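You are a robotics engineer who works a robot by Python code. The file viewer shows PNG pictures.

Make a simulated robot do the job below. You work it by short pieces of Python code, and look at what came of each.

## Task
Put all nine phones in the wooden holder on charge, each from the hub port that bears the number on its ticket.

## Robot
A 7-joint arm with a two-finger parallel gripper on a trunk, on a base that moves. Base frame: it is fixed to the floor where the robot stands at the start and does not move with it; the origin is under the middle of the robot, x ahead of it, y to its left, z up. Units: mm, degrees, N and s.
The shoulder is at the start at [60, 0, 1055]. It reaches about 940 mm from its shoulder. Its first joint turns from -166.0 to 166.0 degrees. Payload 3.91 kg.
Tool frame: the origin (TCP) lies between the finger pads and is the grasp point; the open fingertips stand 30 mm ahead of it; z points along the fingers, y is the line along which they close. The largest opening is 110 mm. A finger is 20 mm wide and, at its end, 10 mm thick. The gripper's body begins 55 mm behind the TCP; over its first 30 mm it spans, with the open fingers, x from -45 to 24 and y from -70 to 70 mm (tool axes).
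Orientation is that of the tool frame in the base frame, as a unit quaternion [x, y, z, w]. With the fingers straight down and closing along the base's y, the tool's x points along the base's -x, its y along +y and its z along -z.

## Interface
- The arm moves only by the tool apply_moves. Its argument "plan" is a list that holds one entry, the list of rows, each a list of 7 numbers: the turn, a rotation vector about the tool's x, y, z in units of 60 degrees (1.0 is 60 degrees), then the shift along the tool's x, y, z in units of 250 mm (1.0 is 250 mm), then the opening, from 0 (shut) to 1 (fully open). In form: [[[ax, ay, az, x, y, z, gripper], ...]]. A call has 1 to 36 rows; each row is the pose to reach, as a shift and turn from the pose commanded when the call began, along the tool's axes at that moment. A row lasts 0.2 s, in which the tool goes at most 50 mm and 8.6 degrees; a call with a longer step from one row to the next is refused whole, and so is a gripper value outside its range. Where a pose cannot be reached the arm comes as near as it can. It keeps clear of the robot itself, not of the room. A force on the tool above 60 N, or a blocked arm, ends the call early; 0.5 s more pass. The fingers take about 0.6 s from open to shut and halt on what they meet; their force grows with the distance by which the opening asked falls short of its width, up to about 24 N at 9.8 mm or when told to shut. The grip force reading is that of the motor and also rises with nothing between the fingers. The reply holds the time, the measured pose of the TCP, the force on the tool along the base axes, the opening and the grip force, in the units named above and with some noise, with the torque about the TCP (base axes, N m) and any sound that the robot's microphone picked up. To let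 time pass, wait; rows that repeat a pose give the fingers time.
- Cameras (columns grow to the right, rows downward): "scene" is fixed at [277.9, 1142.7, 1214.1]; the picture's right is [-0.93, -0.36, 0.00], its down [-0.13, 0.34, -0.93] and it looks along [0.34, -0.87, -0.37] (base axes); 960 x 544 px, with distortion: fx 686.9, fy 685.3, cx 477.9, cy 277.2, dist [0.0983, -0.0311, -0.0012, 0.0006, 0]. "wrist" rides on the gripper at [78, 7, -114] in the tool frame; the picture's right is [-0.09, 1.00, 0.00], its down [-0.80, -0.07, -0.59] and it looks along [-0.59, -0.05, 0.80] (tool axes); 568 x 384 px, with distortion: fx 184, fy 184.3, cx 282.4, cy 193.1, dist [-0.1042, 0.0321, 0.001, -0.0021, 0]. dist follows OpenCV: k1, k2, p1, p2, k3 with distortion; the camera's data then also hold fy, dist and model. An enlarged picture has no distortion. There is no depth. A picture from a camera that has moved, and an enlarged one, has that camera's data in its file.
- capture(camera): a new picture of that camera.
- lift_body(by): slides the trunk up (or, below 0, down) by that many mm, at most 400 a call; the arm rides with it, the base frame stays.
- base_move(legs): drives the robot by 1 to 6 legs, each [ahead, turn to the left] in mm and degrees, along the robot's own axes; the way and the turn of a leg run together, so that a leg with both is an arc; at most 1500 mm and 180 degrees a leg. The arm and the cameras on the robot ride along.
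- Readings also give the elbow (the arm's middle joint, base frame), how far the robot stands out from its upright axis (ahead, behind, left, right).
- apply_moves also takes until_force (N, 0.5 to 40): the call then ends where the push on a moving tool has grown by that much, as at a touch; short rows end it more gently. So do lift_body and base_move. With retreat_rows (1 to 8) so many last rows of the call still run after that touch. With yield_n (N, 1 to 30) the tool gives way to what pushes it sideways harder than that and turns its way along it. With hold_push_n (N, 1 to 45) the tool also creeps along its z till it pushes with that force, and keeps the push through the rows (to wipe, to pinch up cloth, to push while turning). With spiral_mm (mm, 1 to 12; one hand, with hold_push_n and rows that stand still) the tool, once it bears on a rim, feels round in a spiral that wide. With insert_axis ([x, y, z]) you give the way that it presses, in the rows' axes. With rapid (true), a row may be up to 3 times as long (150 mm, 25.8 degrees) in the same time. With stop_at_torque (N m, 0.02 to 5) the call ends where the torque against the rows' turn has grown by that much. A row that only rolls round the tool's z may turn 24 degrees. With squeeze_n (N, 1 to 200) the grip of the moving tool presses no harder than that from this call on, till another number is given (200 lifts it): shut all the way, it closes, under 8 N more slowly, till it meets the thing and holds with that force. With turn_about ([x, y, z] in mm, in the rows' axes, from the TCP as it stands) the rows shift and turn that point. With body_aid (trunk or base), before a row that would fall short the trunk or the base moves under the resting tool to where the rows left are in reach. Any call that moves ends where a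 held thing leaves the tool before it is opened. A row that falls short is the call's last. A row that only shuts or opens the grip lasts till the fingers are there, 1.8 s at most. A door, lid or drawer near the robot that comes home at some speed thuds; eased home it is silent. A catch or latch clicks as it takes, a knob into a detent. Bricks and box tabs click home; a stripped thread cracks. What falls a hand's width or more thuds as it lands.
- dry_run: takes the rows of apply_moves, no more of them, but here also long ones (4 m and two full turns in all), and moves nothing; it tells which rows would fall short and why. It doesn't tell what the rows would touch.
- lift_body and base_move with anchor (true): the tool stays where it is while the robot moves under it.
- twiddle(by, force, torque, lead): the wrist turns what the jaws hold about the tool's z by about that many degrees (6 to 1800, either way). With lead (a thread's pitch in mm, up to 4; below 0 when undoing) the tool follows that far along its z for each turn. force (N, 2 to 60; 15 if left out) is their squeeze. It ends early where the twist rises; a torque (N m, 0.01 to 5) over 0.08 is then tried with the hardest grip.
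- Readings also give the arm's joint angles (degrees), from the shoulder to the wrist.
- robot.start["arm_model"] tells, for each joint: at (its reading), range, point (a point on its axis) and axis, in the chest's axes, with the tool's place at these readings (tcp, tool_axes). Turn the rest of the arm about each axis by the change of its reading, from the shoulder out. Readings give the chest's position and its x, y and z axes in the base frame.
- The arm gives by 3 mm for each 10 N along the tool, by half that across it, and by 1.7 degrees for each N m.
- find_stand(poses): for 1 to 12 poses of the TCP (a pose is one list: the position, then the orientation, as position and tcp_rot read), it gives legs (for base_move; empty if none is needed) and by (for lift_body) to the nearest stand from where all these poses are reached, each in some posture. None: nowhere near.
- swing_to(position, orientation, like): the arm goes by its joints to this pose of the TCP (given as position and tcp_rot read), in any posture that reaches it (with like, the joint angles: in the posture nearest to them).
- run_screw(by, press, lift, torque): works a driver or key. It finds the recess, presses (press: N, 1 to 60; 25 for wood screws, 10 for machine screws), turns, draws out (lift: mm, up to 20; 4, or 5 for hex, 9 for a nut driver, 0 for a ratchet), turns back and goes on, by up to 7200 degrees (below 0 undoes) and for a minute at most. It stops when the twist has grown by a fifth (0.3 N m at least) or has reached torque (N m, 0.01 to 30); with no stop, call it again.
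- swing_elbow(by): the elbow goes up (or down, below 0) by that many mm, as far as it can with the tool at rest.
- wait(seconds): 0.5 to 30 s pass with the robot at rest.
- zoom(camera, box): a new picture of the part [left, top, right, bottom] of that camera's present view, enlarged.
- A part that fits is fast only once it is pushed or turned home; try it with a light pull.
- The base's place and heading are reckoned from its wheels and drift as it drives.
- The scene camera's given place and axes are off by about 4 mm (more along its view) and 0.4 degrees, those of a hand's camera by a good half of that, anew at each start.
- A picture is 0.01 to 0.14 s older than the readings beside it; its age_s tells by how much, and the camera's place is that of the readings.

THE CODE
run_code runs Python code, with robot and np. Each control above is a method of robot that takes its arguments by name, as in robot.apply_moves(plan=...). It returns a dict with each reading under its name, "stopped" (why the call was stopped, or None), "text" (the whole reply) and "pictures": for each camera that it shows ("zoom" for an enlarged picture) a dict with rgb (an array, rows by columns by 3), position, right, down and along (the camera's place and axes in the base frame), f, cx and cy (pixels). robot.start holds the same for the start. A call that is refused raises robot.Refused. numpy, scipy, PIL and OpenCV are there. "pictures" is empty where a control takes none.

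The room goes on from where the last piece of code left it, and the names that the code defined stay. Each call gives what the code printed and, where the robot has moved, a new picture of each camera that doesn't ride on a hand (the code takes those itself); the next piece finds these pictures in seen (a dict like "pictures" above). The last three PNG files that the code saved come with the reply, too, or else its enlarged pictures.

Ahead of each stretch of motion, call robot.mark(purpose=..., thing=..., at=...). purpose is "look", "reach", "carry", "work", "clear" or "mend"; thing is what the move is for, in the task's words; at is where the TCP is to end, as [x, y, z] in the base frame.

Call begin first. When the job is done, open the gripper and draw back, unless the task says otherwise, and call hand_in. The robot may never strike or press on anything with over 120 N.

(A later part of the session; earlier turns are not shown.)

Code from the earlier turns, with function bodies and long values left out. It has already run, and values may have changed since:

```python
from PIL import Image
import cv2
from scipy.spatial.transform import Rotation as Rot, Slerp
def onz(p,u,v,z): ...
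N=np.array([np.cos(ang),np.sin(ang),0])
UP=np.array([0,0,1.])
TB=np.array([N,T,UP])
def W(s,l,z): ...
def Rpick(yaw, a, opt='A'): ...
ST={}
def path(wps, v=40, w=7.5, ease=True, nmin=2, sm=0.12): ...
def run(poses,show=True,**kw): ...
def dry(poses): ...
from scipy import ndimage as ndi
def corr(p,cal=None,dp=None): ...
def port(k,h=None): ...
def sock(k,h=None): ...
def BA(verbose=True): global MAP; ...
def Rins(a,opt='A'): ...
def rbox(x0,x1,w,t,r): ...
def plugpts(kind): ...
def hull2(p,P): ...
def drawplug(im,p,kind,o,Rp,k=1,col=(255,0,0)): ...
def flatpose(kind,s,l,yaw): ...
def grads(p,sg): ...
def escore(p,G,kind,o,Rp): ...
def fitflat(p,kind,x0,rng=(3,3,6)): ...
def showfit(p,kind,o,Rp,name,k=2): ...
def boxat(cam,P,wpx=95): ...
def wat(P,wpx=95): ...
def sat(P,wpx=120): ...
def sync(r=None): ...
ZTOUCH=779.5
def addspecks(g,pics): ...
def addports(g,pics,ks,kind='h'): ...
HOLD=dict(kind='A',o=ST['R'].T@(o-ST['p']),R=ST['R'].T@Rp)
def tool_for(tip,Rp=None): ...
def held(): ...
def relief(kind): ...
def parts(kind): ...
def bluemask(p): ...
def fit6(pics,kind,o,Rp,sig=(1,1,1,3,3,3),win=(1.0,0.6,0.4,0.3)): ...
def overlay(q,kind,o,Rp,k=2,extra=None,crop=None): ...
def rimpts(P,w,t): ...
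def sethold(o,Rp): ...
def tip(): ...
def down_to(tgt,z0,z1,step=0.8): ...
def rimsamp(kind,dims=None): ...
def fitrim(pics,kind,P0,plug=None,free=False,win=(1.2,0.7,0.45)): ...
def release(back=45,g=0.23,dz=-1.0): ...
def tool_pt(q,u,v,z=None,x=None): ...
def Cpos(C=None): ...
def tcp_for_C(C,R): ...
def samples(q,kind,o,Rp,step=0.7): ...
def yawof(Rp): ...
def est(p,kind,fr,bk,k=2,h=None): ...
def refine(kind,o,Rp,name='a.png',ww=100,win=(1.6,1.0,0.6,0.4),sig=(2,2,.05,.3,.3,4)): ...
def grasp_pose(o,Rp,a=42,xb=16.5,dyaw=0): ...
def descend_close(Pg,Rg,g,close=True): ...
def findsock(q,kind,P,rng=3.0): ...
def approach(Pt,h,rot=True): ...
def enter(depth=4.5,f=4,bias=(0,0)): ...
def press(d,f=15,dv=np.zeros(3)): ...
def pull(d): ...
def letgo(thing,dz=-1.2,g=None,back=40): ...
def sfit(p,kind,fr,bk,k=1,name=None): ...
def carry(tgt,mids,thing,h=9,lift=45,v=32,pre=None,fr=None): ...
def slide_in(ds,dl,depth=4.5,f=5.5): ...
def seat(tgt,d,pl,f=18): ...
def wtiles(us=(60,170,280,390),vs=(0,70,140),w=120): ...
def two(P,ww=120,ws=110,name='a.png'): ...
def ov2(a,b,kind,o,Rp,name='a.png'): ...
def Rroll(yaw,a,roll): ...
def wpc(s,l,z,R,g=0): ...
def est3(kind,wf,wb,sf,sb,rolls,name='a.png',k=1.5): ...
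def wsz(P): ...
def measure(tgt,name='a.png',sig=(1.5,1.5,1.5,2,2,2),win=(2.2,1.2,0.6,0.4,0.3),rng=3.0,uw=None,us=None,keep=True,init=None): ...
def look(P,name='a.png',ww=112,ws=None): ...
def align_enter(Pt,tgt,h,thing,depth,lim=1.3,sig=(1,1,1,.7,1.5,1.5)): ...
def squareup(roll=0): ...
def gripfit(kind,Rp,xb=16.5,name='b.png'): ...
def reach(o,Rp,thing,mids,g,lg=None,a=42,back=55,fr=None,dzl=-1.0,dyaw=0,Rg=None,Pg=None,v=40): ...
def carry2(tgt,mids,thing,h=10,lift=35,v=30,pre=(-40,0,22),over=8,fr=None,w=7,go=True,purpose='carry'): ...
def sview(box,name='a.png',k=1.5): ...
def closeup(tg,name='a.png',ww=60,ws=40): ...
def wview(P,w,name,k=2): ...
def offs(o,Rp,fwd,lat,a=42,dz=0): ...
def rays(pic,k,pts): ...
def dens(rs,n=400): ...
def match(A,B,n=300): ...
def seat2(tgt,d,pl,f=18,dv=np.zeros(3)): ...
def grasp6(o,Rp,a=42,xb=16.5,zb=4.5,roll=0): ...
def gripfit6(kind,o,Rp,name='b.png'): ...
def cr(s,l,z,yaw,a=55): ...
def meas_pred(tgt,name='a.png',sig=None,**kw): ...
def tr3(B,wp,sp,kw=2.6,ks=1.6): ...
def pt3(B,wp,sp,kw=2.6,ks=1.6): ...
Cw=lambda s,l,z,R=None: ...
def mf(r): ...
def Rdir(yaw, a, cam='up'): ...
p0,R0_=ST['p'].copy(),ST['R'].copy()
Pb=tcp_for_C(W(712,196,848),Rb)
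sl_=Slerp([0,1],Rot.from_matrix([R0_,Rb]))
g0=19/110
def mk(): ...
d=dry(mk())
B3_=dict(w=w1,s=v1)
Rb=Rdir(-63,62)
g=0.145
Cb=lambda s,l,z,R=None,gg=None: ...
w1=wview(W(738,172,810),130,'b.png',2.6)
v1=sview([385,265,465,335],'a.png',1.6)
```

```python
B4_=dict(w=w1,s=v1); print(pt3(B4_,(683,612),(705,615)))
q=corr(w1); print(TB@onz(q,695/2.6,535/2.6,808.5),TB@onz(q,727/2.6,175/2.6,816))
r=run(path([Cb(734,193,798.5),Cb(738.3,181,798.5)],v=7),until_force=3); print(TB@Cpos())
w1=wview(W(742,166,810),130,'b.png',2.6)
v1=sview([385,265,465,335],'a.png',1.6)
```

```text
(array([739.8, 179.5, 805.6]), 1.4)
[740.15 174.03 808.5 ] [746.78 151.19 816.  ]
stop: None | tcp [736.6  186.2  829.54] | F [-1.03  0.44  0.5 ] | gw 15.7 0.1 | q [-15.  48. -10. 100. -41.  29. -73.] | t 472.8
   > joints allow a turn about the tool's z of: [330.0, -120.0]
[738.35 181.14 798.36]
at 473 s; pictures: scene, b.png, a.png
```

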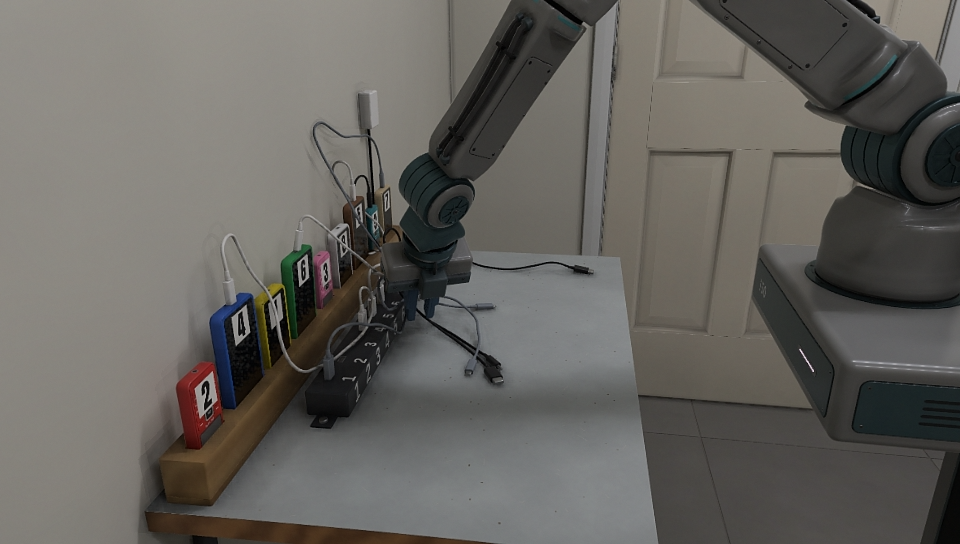

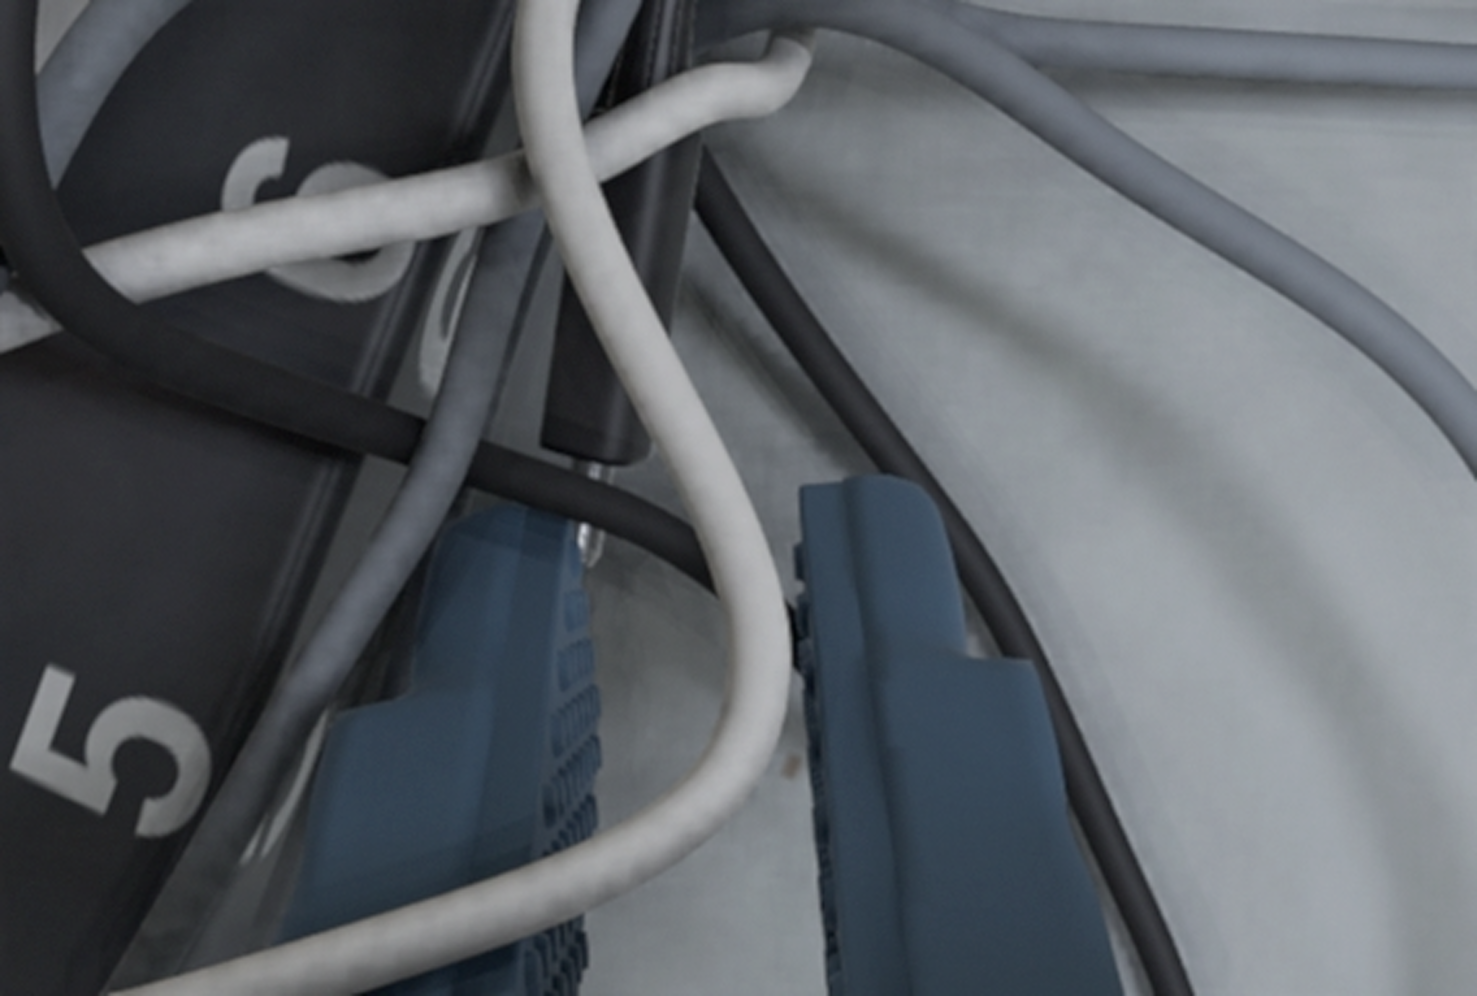

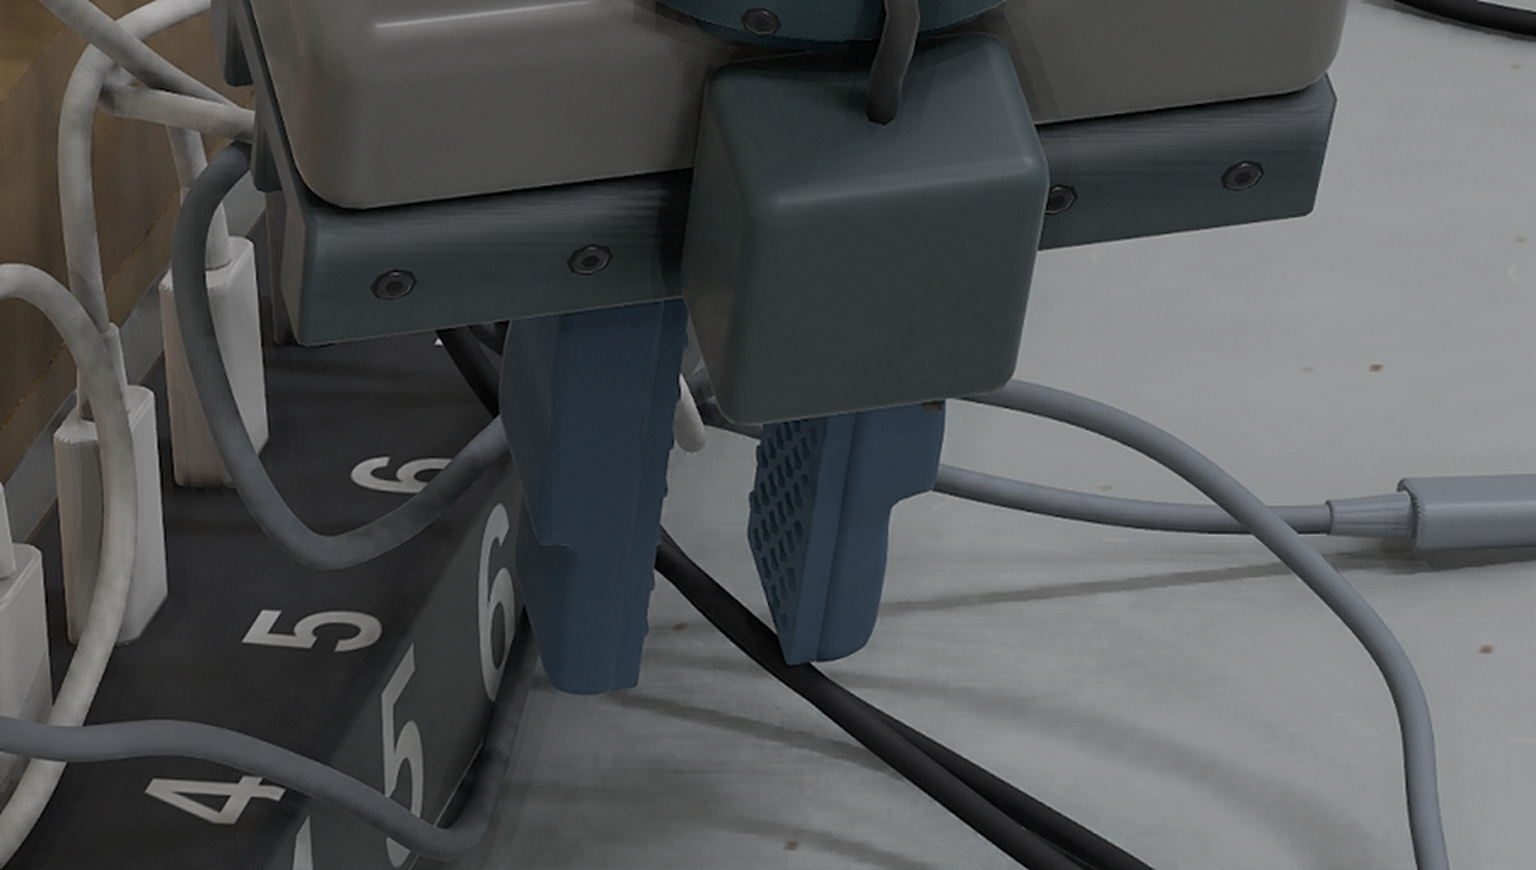

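```python
q=corr(w1); print('pin tip',TB@onz(q,588/2.6,555/2.6,805.5),'front',TB@onz(q,597/2.6,450/2.6,808),'rear',TB@onz(q,660/2.6,115/2.6,816))
CF=np.array([10,0.85,30.]); K0=ST['p']+ST['R']@CF; print('corner',TB@K0)
Rb=Rdir(-63,49)
Kb=lambda s,l,z,R=None,gg=None: (W(s,l,z)-(Rb if R is None else R)@CF,Rb if R is None else R,g if gg is None else gg)
k=TB@K0
r=run(path([Kb(k[0]+3,k[1]+1.5,806)],v=7,w=4),until_force=3); print(TB@(ST['p']+ST['R']@CF))
w1=wview(W(748,160,810),130,'b.png',2.6)
v1=sview([385,265,465,335],'a.png',1.6)
```

```text
pin tip [751.48 173.44 805.5 ] front [753.6  165.74 808.  ] rear [757.37 142.63 816.  ]
corner [746.33 165.4  807.78]
stop: None | tcp [737.51 192.05 823.56] | F [-1.18  0.68 -1.2 ] | gw 15.7 0.0 | q [-30.  54. -24. 101. -50.  28. -56.] | t 474.3
   > joints allow a turn about the tool's z of: [320.0, -130.0]
[749.22 167.43 807.51]
at 475 s; pictures: scene, b.png, a.png
```

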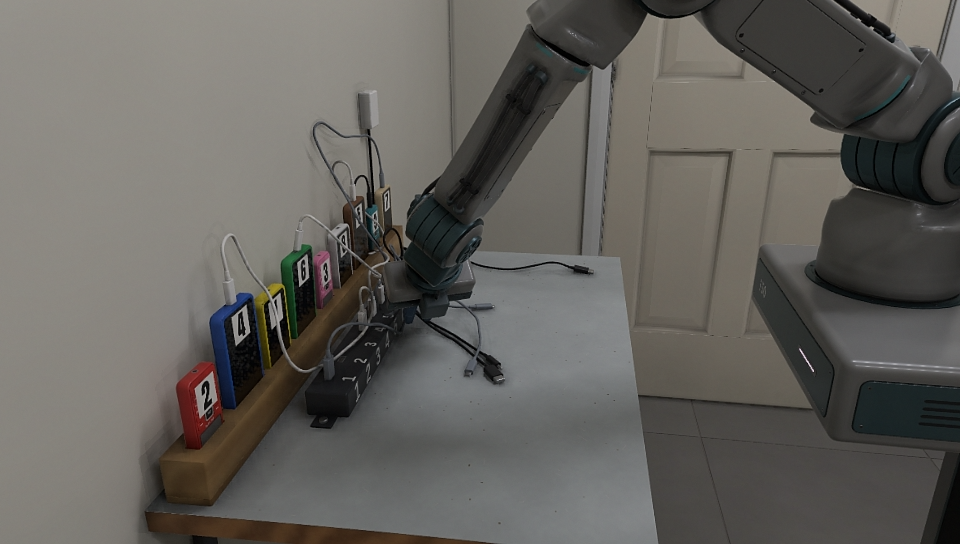

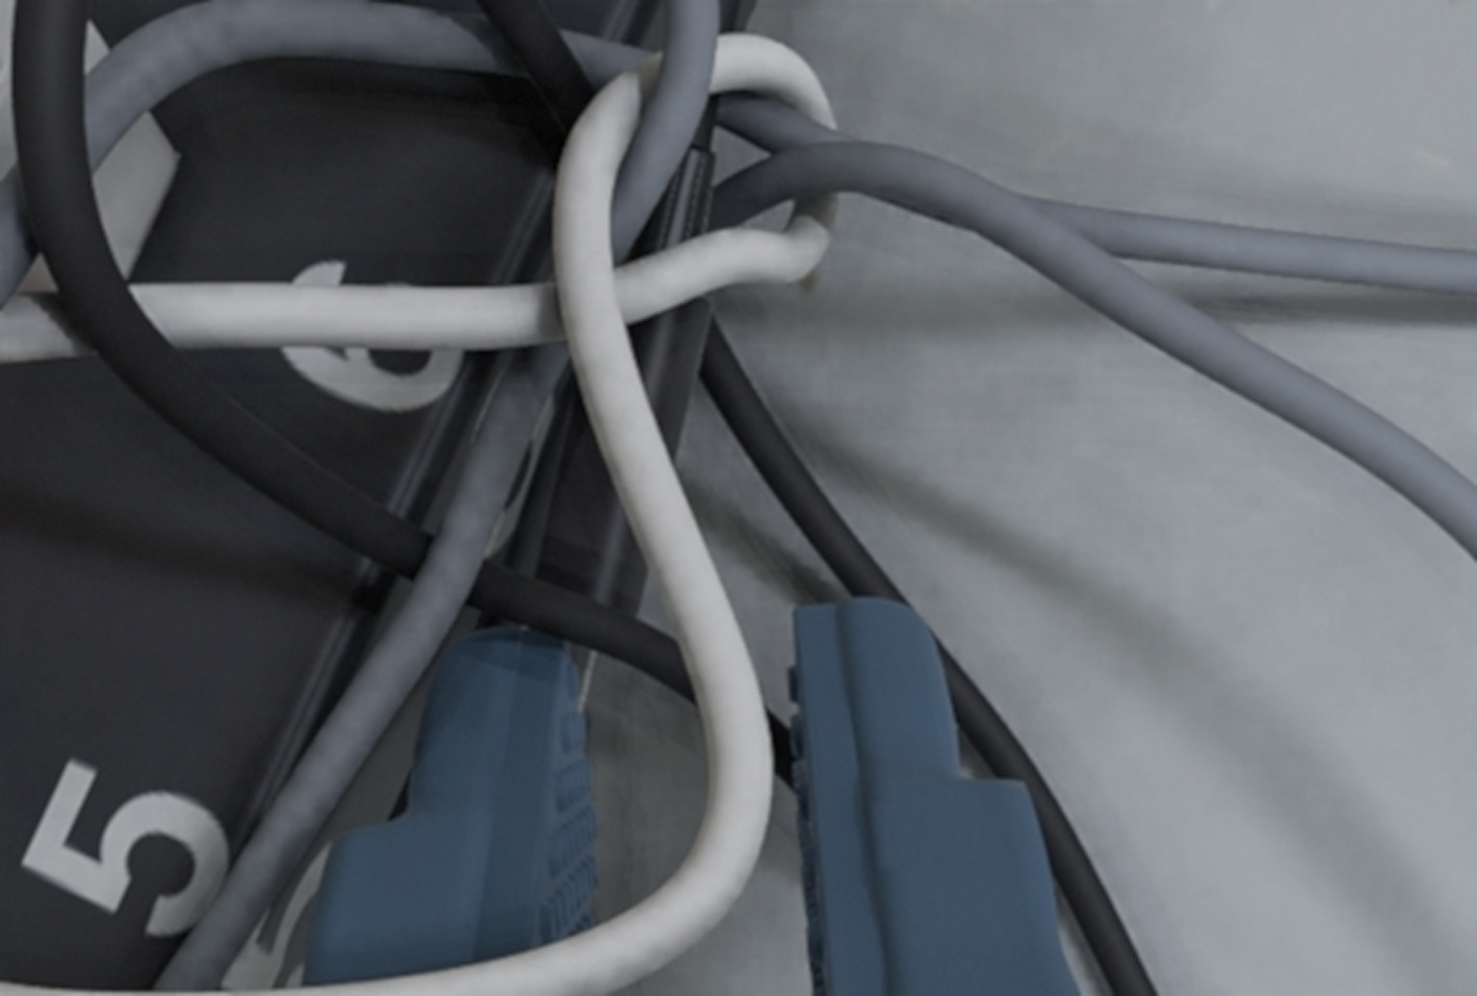

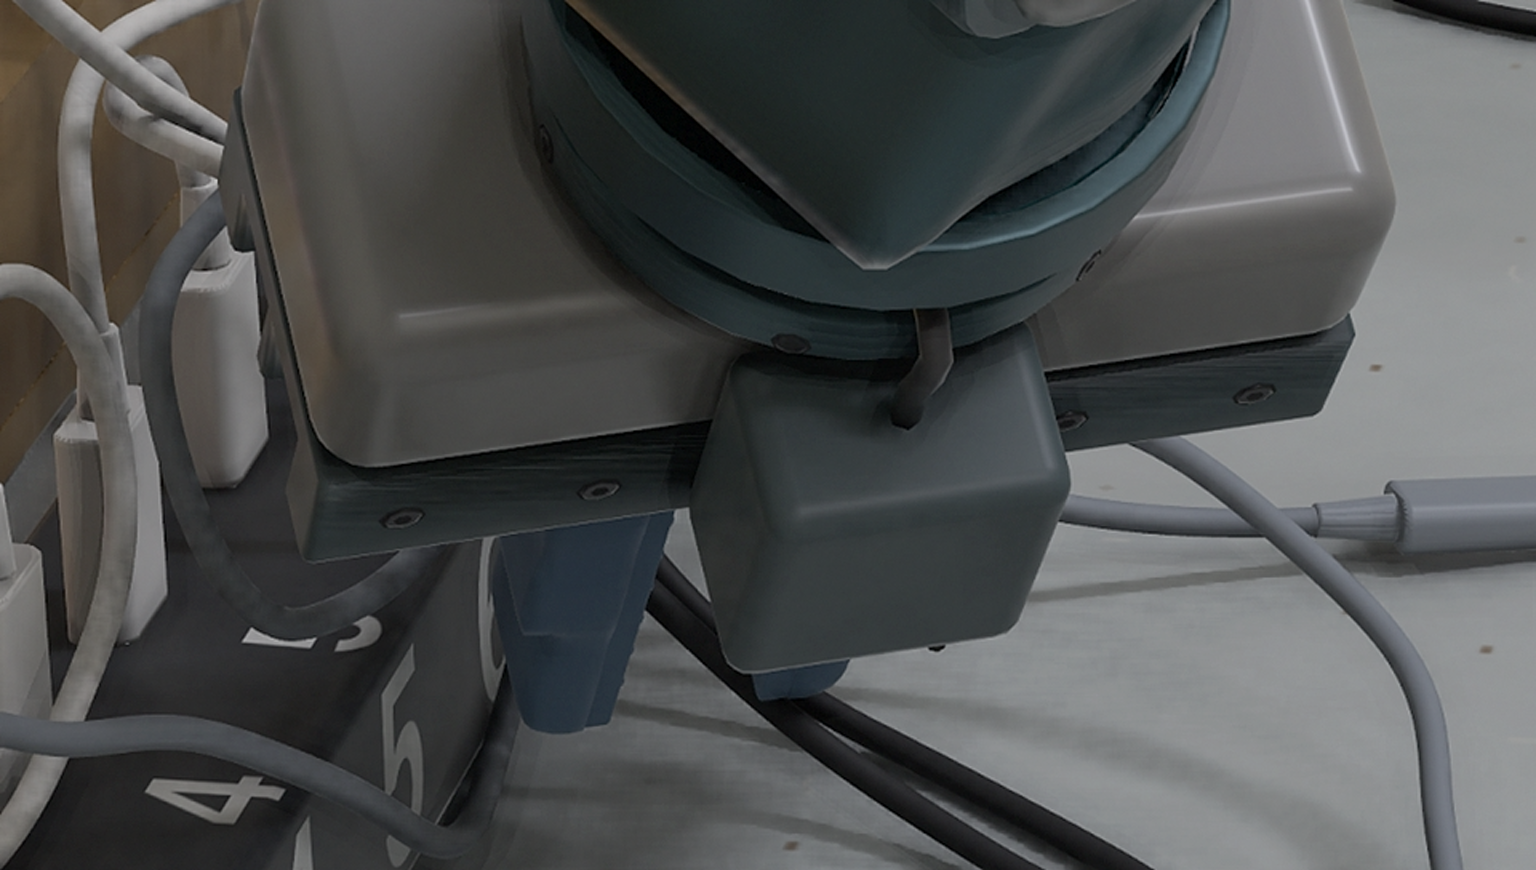

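```python
p0,R0_=ST['p'].copy(),ST['R'].copy(); yw=R0_[:,1]*np.sign(R0_[:,1]@N)
r=run([(p0+yw*2.5-R0_[:,2]*1.5,R0_,.125),(p0+yw*5.5-R0_[:,2]*1.5,R0_,.1),(p0+yw*6+R0_[:,2]*1-2*UP,R0_,.09),(p0+yw*6+R0_[:,2]*3-4*UP,R0_,.09)],until_force=3.5); print(TB@(ST['p']+ST['R']@CF))
w1=wview(ST['p']+ST['R']@CF,100,'b.png',2.4)
v1=sview([385,285,445,340],'a.png',1.3)
```

```text
stop: None | tcp [744.63 192.83 815.9 ] | F [ 0.04  0.61 -0.3 ] | gw 9.9 0.3 | q [-29.  55. -23.  99. -50.  29. -57.] | t 475.8
   > joints allow a turn about the tool's z of: [320.0, -130.0]
[756.35 168.19 799.9 ]
at 476 s; pictures: scene, b.png, a.png
```

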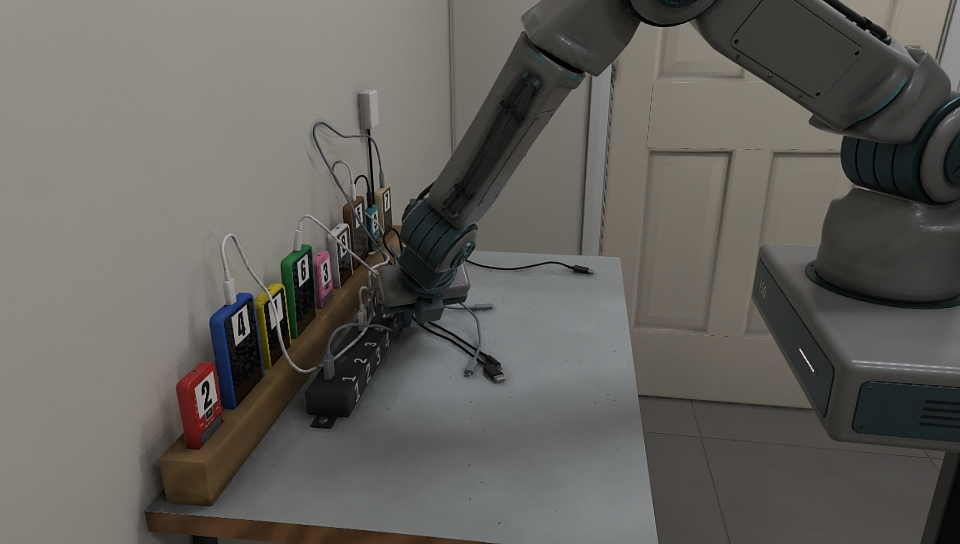

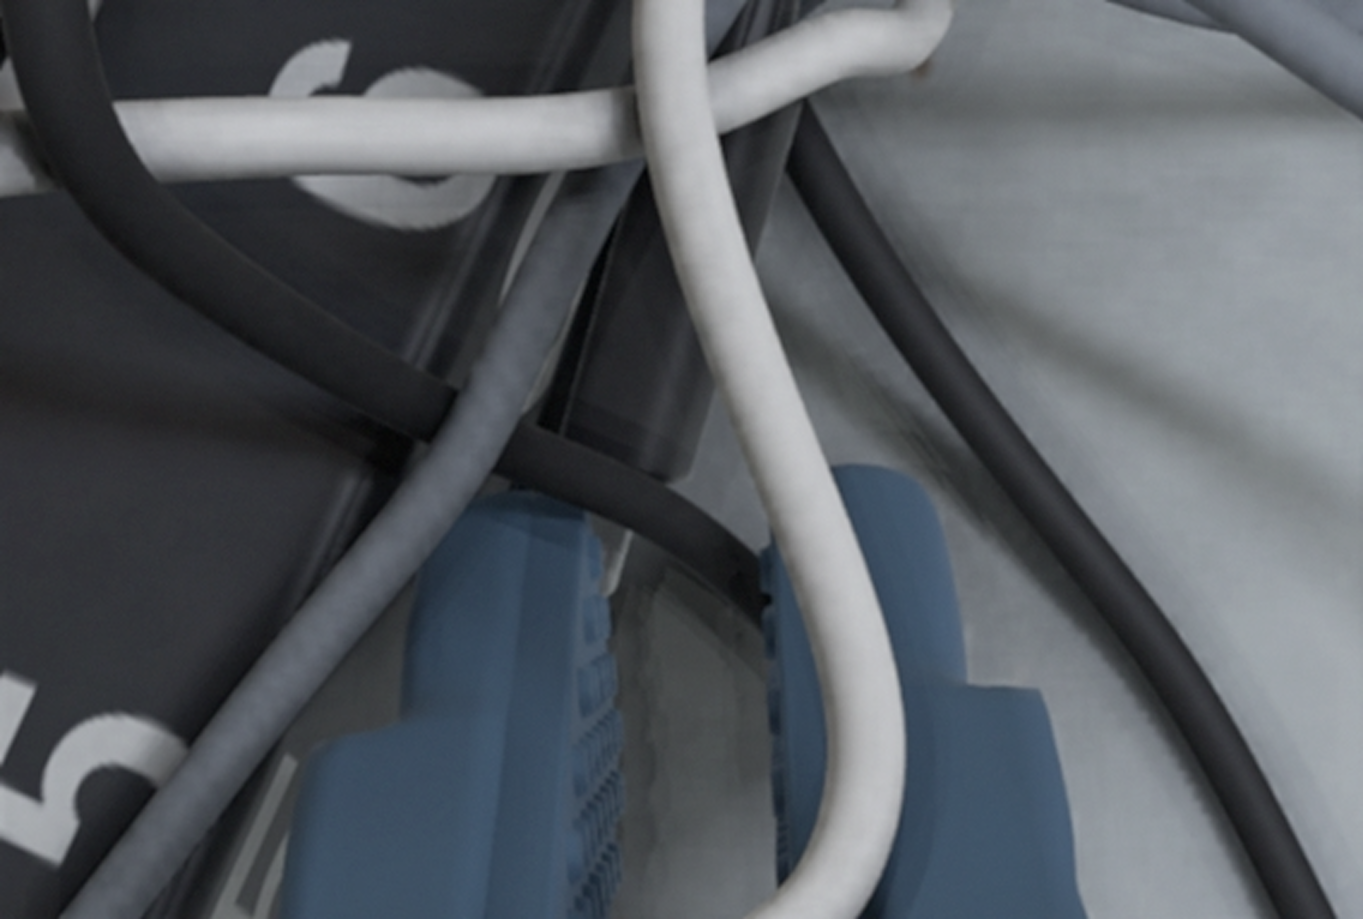

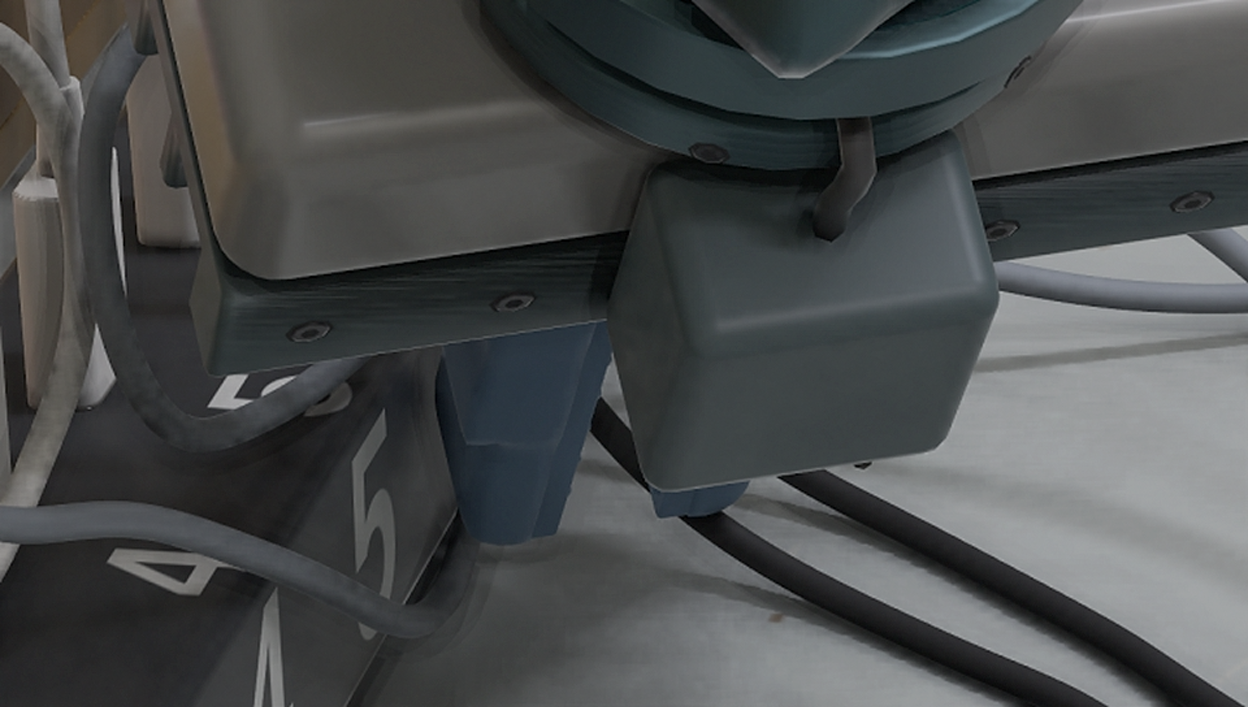

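```python
def prof(pic,k,c,d,L=45):
    im=cv2.GaussianBlur(pic['rgb'].astype(np.float32).mean(2),(0,0),0.7); d=np.array(d,float); d/=np.linalg.norm(d); n=np.array([d[1],-d[0]])
    t=np.arange(-L,L,0.25); out=0
    for a in np.arange(-3,4): 
        P=np.array(c)/k+a*d+t[:,None]*n; out=out+ndi.map_coordinates(im,[P[:,1],P[:,0]],order=1)
    g=np.gradient(out/7); pk=[i for i in range(1,len(g)-1) if abs(g[i])>abs(g[i-1]) and abs(g[i])>=abs(g[i+1]) and abs(g[i])>0.35]
    return [(t[i],round(float(g[i]),1)) for i in pk]
q=corr(B3_['w']); dep=(W(742.5,173,809)-q['position'])@q['along']; print(q['f'],dep,prof(B3_['w'],2.6,(593,700),(-.05,1),25))
print('lead',(W(732,177,806)-q['position'])@q['along'],prof(B3_['w'],2.6,(700,803),(1,.35),14))
q=corr(w1); print(q['f'],prof(w1,2.4,(640,400),(-.28,1),40)); print('lead',prof(w1,2.4,(710,545),(1,.75),20))
Image.fromarray(cv2.resize(np.clip(255*(w1['rgb'][140:290,190:350]/255.)**0.55,0,255).astype(np.uint8),None,fx=6,fy=6,interpolation=cv2.INTER_CUBIC)).save('a.png')
```

```text
754.1 203.1551884675948 [(np.float64(-16.5), -7.0), (np.float64(-13.5), 0.5), (np.float64(-12.5), 0.5), (np.float64(-10.5), 0.6), (np.float64(3.5), 1.8), (np.float64(7.5), -2.0), (np.float64(15.0), 4.8), (np.float64(18.5), 0.4)]
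lead 206.89901291225226 [(np.float64(-11.75), 1.1), (np.float64(-7.0), -5.3), (np.float64(-3.75), 0.6), (np.float64(2.0), -0.8), (np.float64(5.25), 9.3), (np.float64(9.0), -0.5)]
1016.4 [(np.float64(-38.5), -4.0), (np.float64(-29.5), 1.6), (np.float64(-27.25), -0.8), (np.float64(-24.5), 0.6), (np.float64(-20.75), 0.4), (np.float64(2.5), 0.4), (np.float64(5.5), 0.6), (np.float64(12.25), -0.5), (np.float64(20.75), 0.7), (np.float64(28.0), 2.5)]
lead [(np.float64(-16.5), -1.0), (np.float64(-14.0), 0.6), (np.float64(-11.75), -0.8), (np.float64(9.75), 5.1)]
at 476 s; pictures: a.png
```

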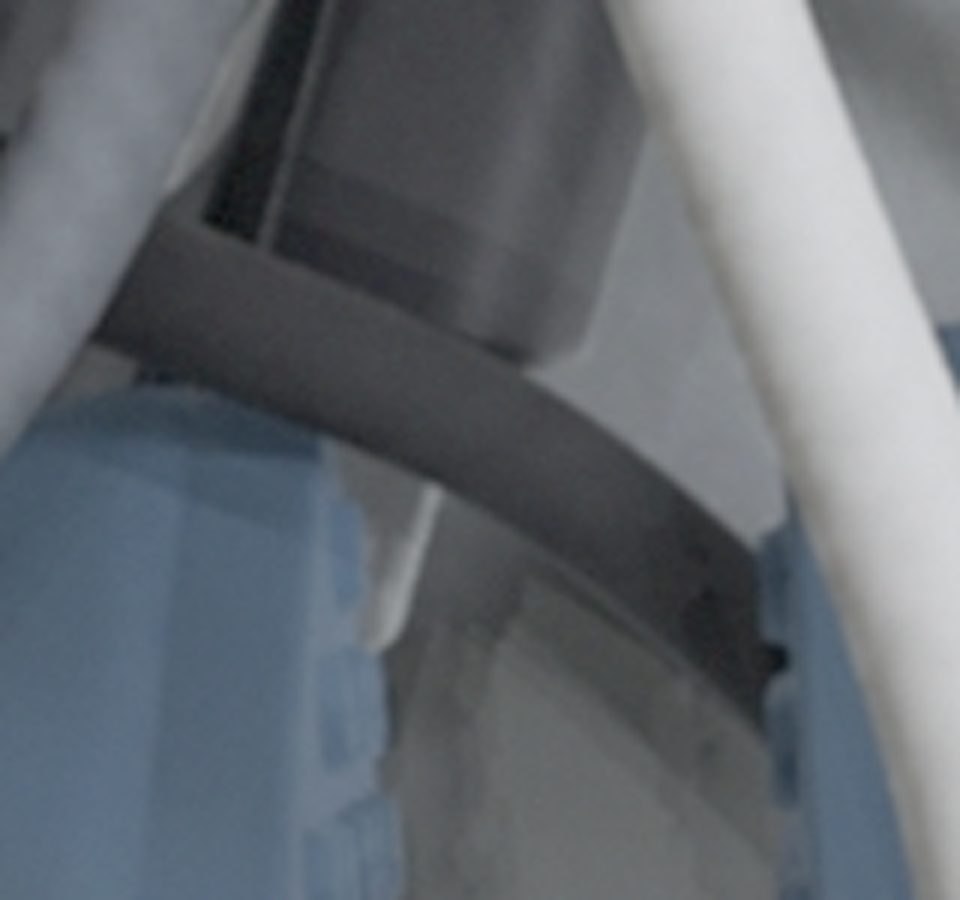

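```python
p0,R0_=ST['p'].copy(),ST['R'].copy()
r=run([(p0-R0_[:,2]*3+0.5*UP,R0_,.09),(p0-R0_[:,2]*7+1*UP,R0_,.09),(p0-R0_[:,2]*8+1*UP,R0_,.09)]); print(TB@(ST['p']+ST['R']@CF))
w1=wview(ST['p']+ST['R']@CF,100,'b.png',2.4)
```

```text
stop: None | tcp [742.22 196.74 823.9 ] | F [ 0.95 -0.32  0.6 ] | gw 9.9 0.3 | q [-29.  54. -23. 100. -49.  29. -57.] | t 476.7
   > joints allow a turn about the tool's z of: [320.0, -130.0]
[753.97 172.12 807.88]
at 477 s; pictures: scene, b.png
```

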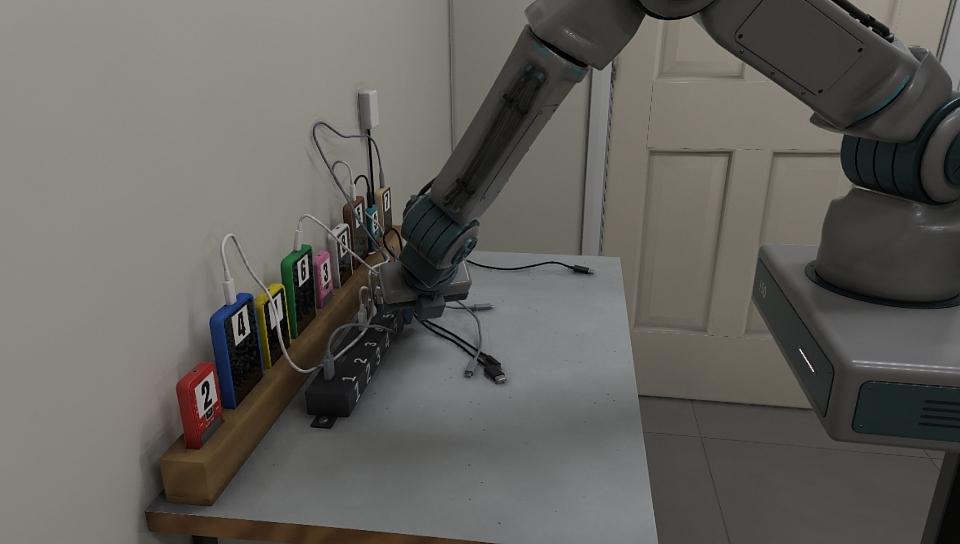

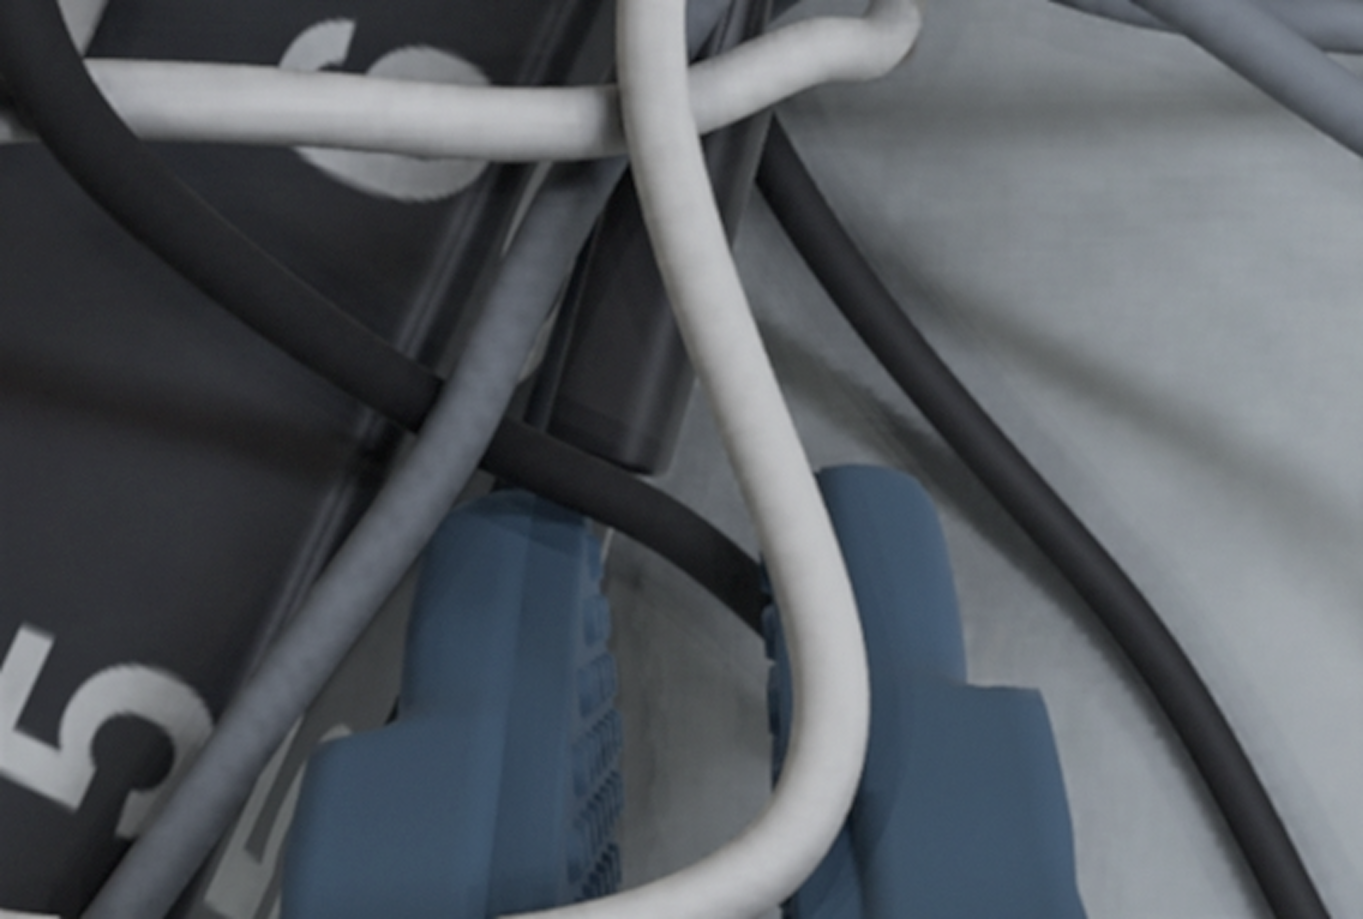

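```python
p0,R0_=ST['p'].copy(),ST['R'].copy(); Rg=Rpick(-168,75); Pg=tcp_for_C(W(672,103,815),Rg); sl_=Slerp([0,1],Rot.from_matrix([R0_,Rg]))
ps=path([(p0-25*R0_[:,2]-12*N,R0_,.09),(p0-55*R0_[:,2]-35*N,sl_(.12).as_matrix(),.15),(W(672,150,880),sl_(.65).as_matrix(),.22),(Pg,Rg,.22)],v=32)
d=dry(ps)
if d['text'].startswith('every'):
    robot.mark(purpose='mend',thing='grey cable small plug (lay its lead along the hub to work slack through the bunch)',at=(Pg-33*UP).tolist())
    r=run(ps)
    a,b=two(W(672,103,786),110,100,'a.png')
    v1=sview([350,245,500,360],'b.png',1.5)
```

```text
every row is in reach
stop: None | tcp [669.86 100.89 845.25] | F [0.05 0.19 0.4 ] | gw 23.9 0.1 | q [ -2.  49. -16.  92.   8.  54. -28.] | t 480.6
   > joints allow a turn about the tool's z of: [240.0, -190.0]
at 481 s; pictures: scene, a.png, b.png
```

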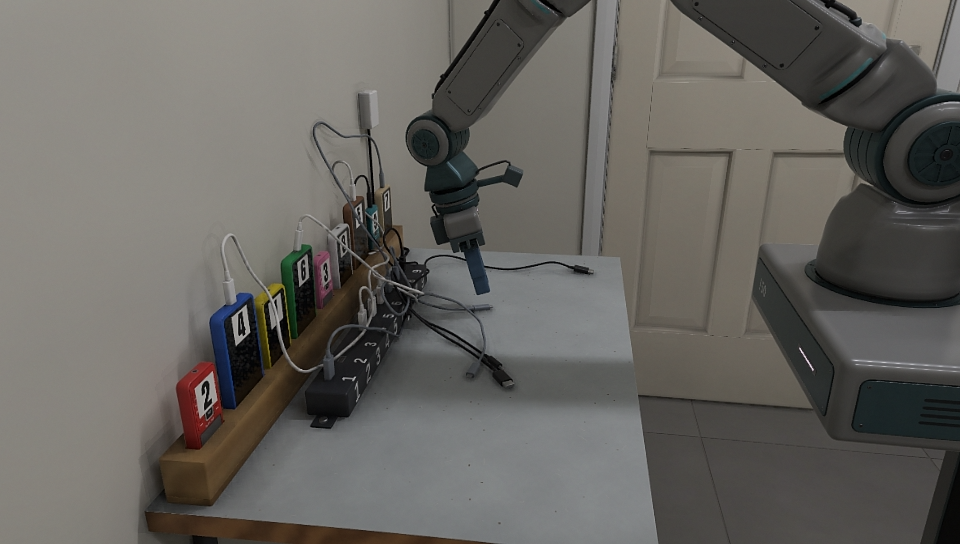

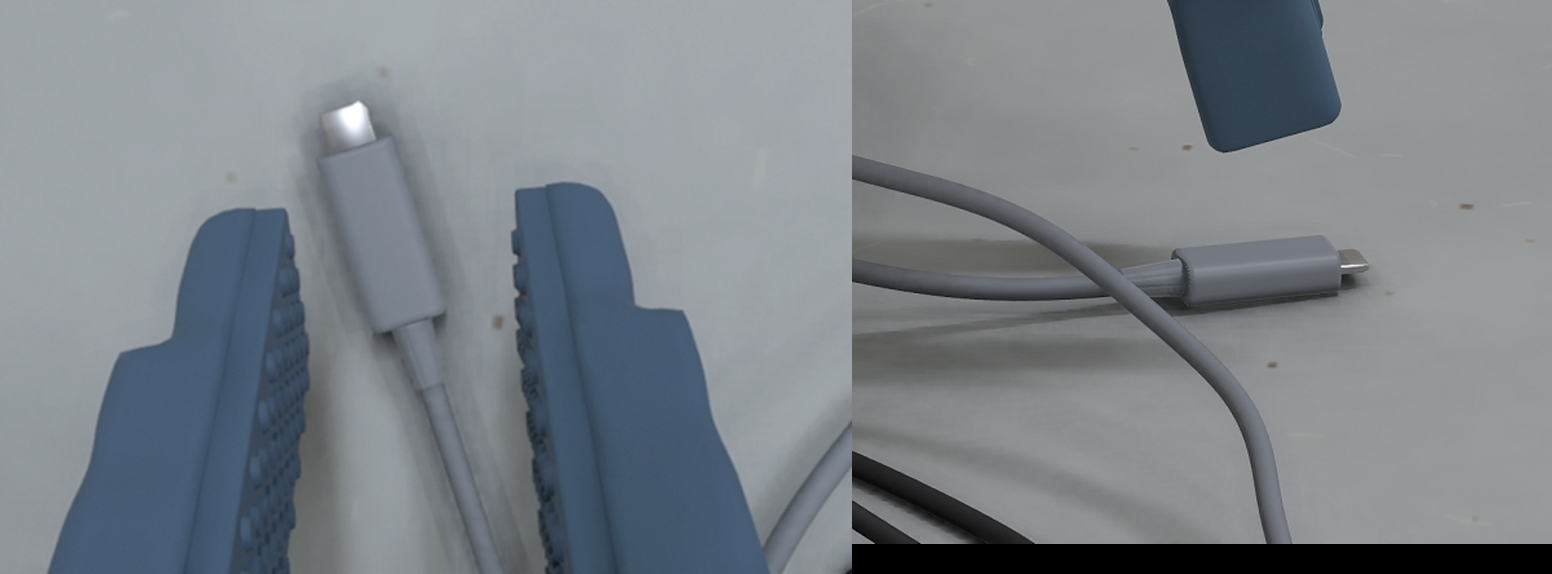

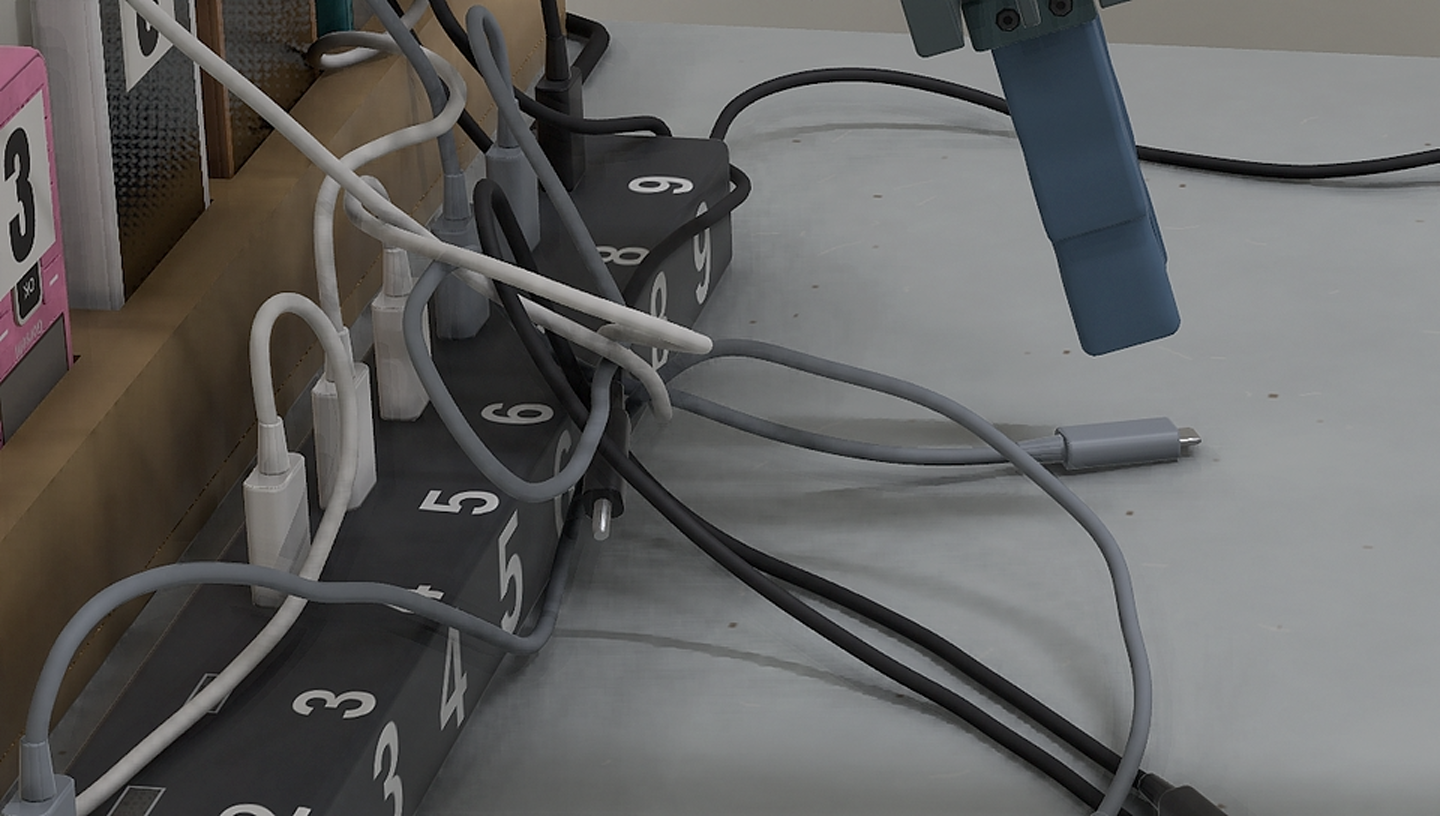

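```python
oS,RS=est3('G',(341,108),(430,388),(1365,260),(1122,283),(0,),'a.png')
oS,RS=flatpose('G',*(TB@oS)[:2],yawof(RS))
Pg,Rg=grasp_pose(oS,RS,72,xb=20)
ok=descend_close(Pg,Rg,.2); print(ok,ST['gw'])
if ok and 9<ST['gw']<11.5:
    HOLD['kind']='G'; sethold(oS,RS)
    robot.mark(purpose='mend',thing='grey cable small plug (lay its lead along the hub)',at=cr(712,62,ZTOUCH,-97,72)[0].tolist())
    r=run(path([cr(655,112,790,-165,72),cr(638,128,795,-160,72),cr(660,92,795,-130,72),cr(700,68,790,-100,72),cr(716,64,784,-90,72),cr(716,64,ZTOUCH+1.5,-90,72)],v=25,w=7)); print(TB@Cpos())
    v1=sview([350,245,500,360],'b.png',1.5)
```

```text
0 [-0.36  0.43 -0.47 10.25 -0.01  1.07] [120, 121]
len 40.70410512427637 shift [1.4  0.05 0.33] o [654.29  90.77 782.99] yaw -154.63679672277632 pitch -2.4315262446837362 roll 10.294759994870905
stop: None | tcp [672.95  98.94 811.52] | F [0.24 0.15 0.6 ] | gw 22.6 0.0 | q [ -3.  53. -15.  91.   3.  52. -36.] | t 483.1
   > joints allow a turn about the tool's z of: [250.0, -180.0]
C [672.72  99.81 779.9 ]
stop: None | tcp [673.05  99.04 811.52] | F [0.46 0.2  0.9 ] | gw 10.2 23.5 | q [ -3.  53. -15.  90.   3.  52. -36.] | t 483.8
   > mean force: [0.05, -0.27, 0.95]
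   > joints allow a turn about the tool's z of: [250.0, -180.0]
True 10.2
stop: None | tcp [715.94  64.23 811.81] | F [0.65 0.16 0.4 ] | gw 10.2 24.5 | q [  2.  51.  -8.  94. -22.  35. -80.] | t 487.2
   > joints allow a turn about the tool's z of: [310.0, -120.0]
[715.21  64.35 780.18]
at 487 s; pictures: scene, a.png, b.png
```

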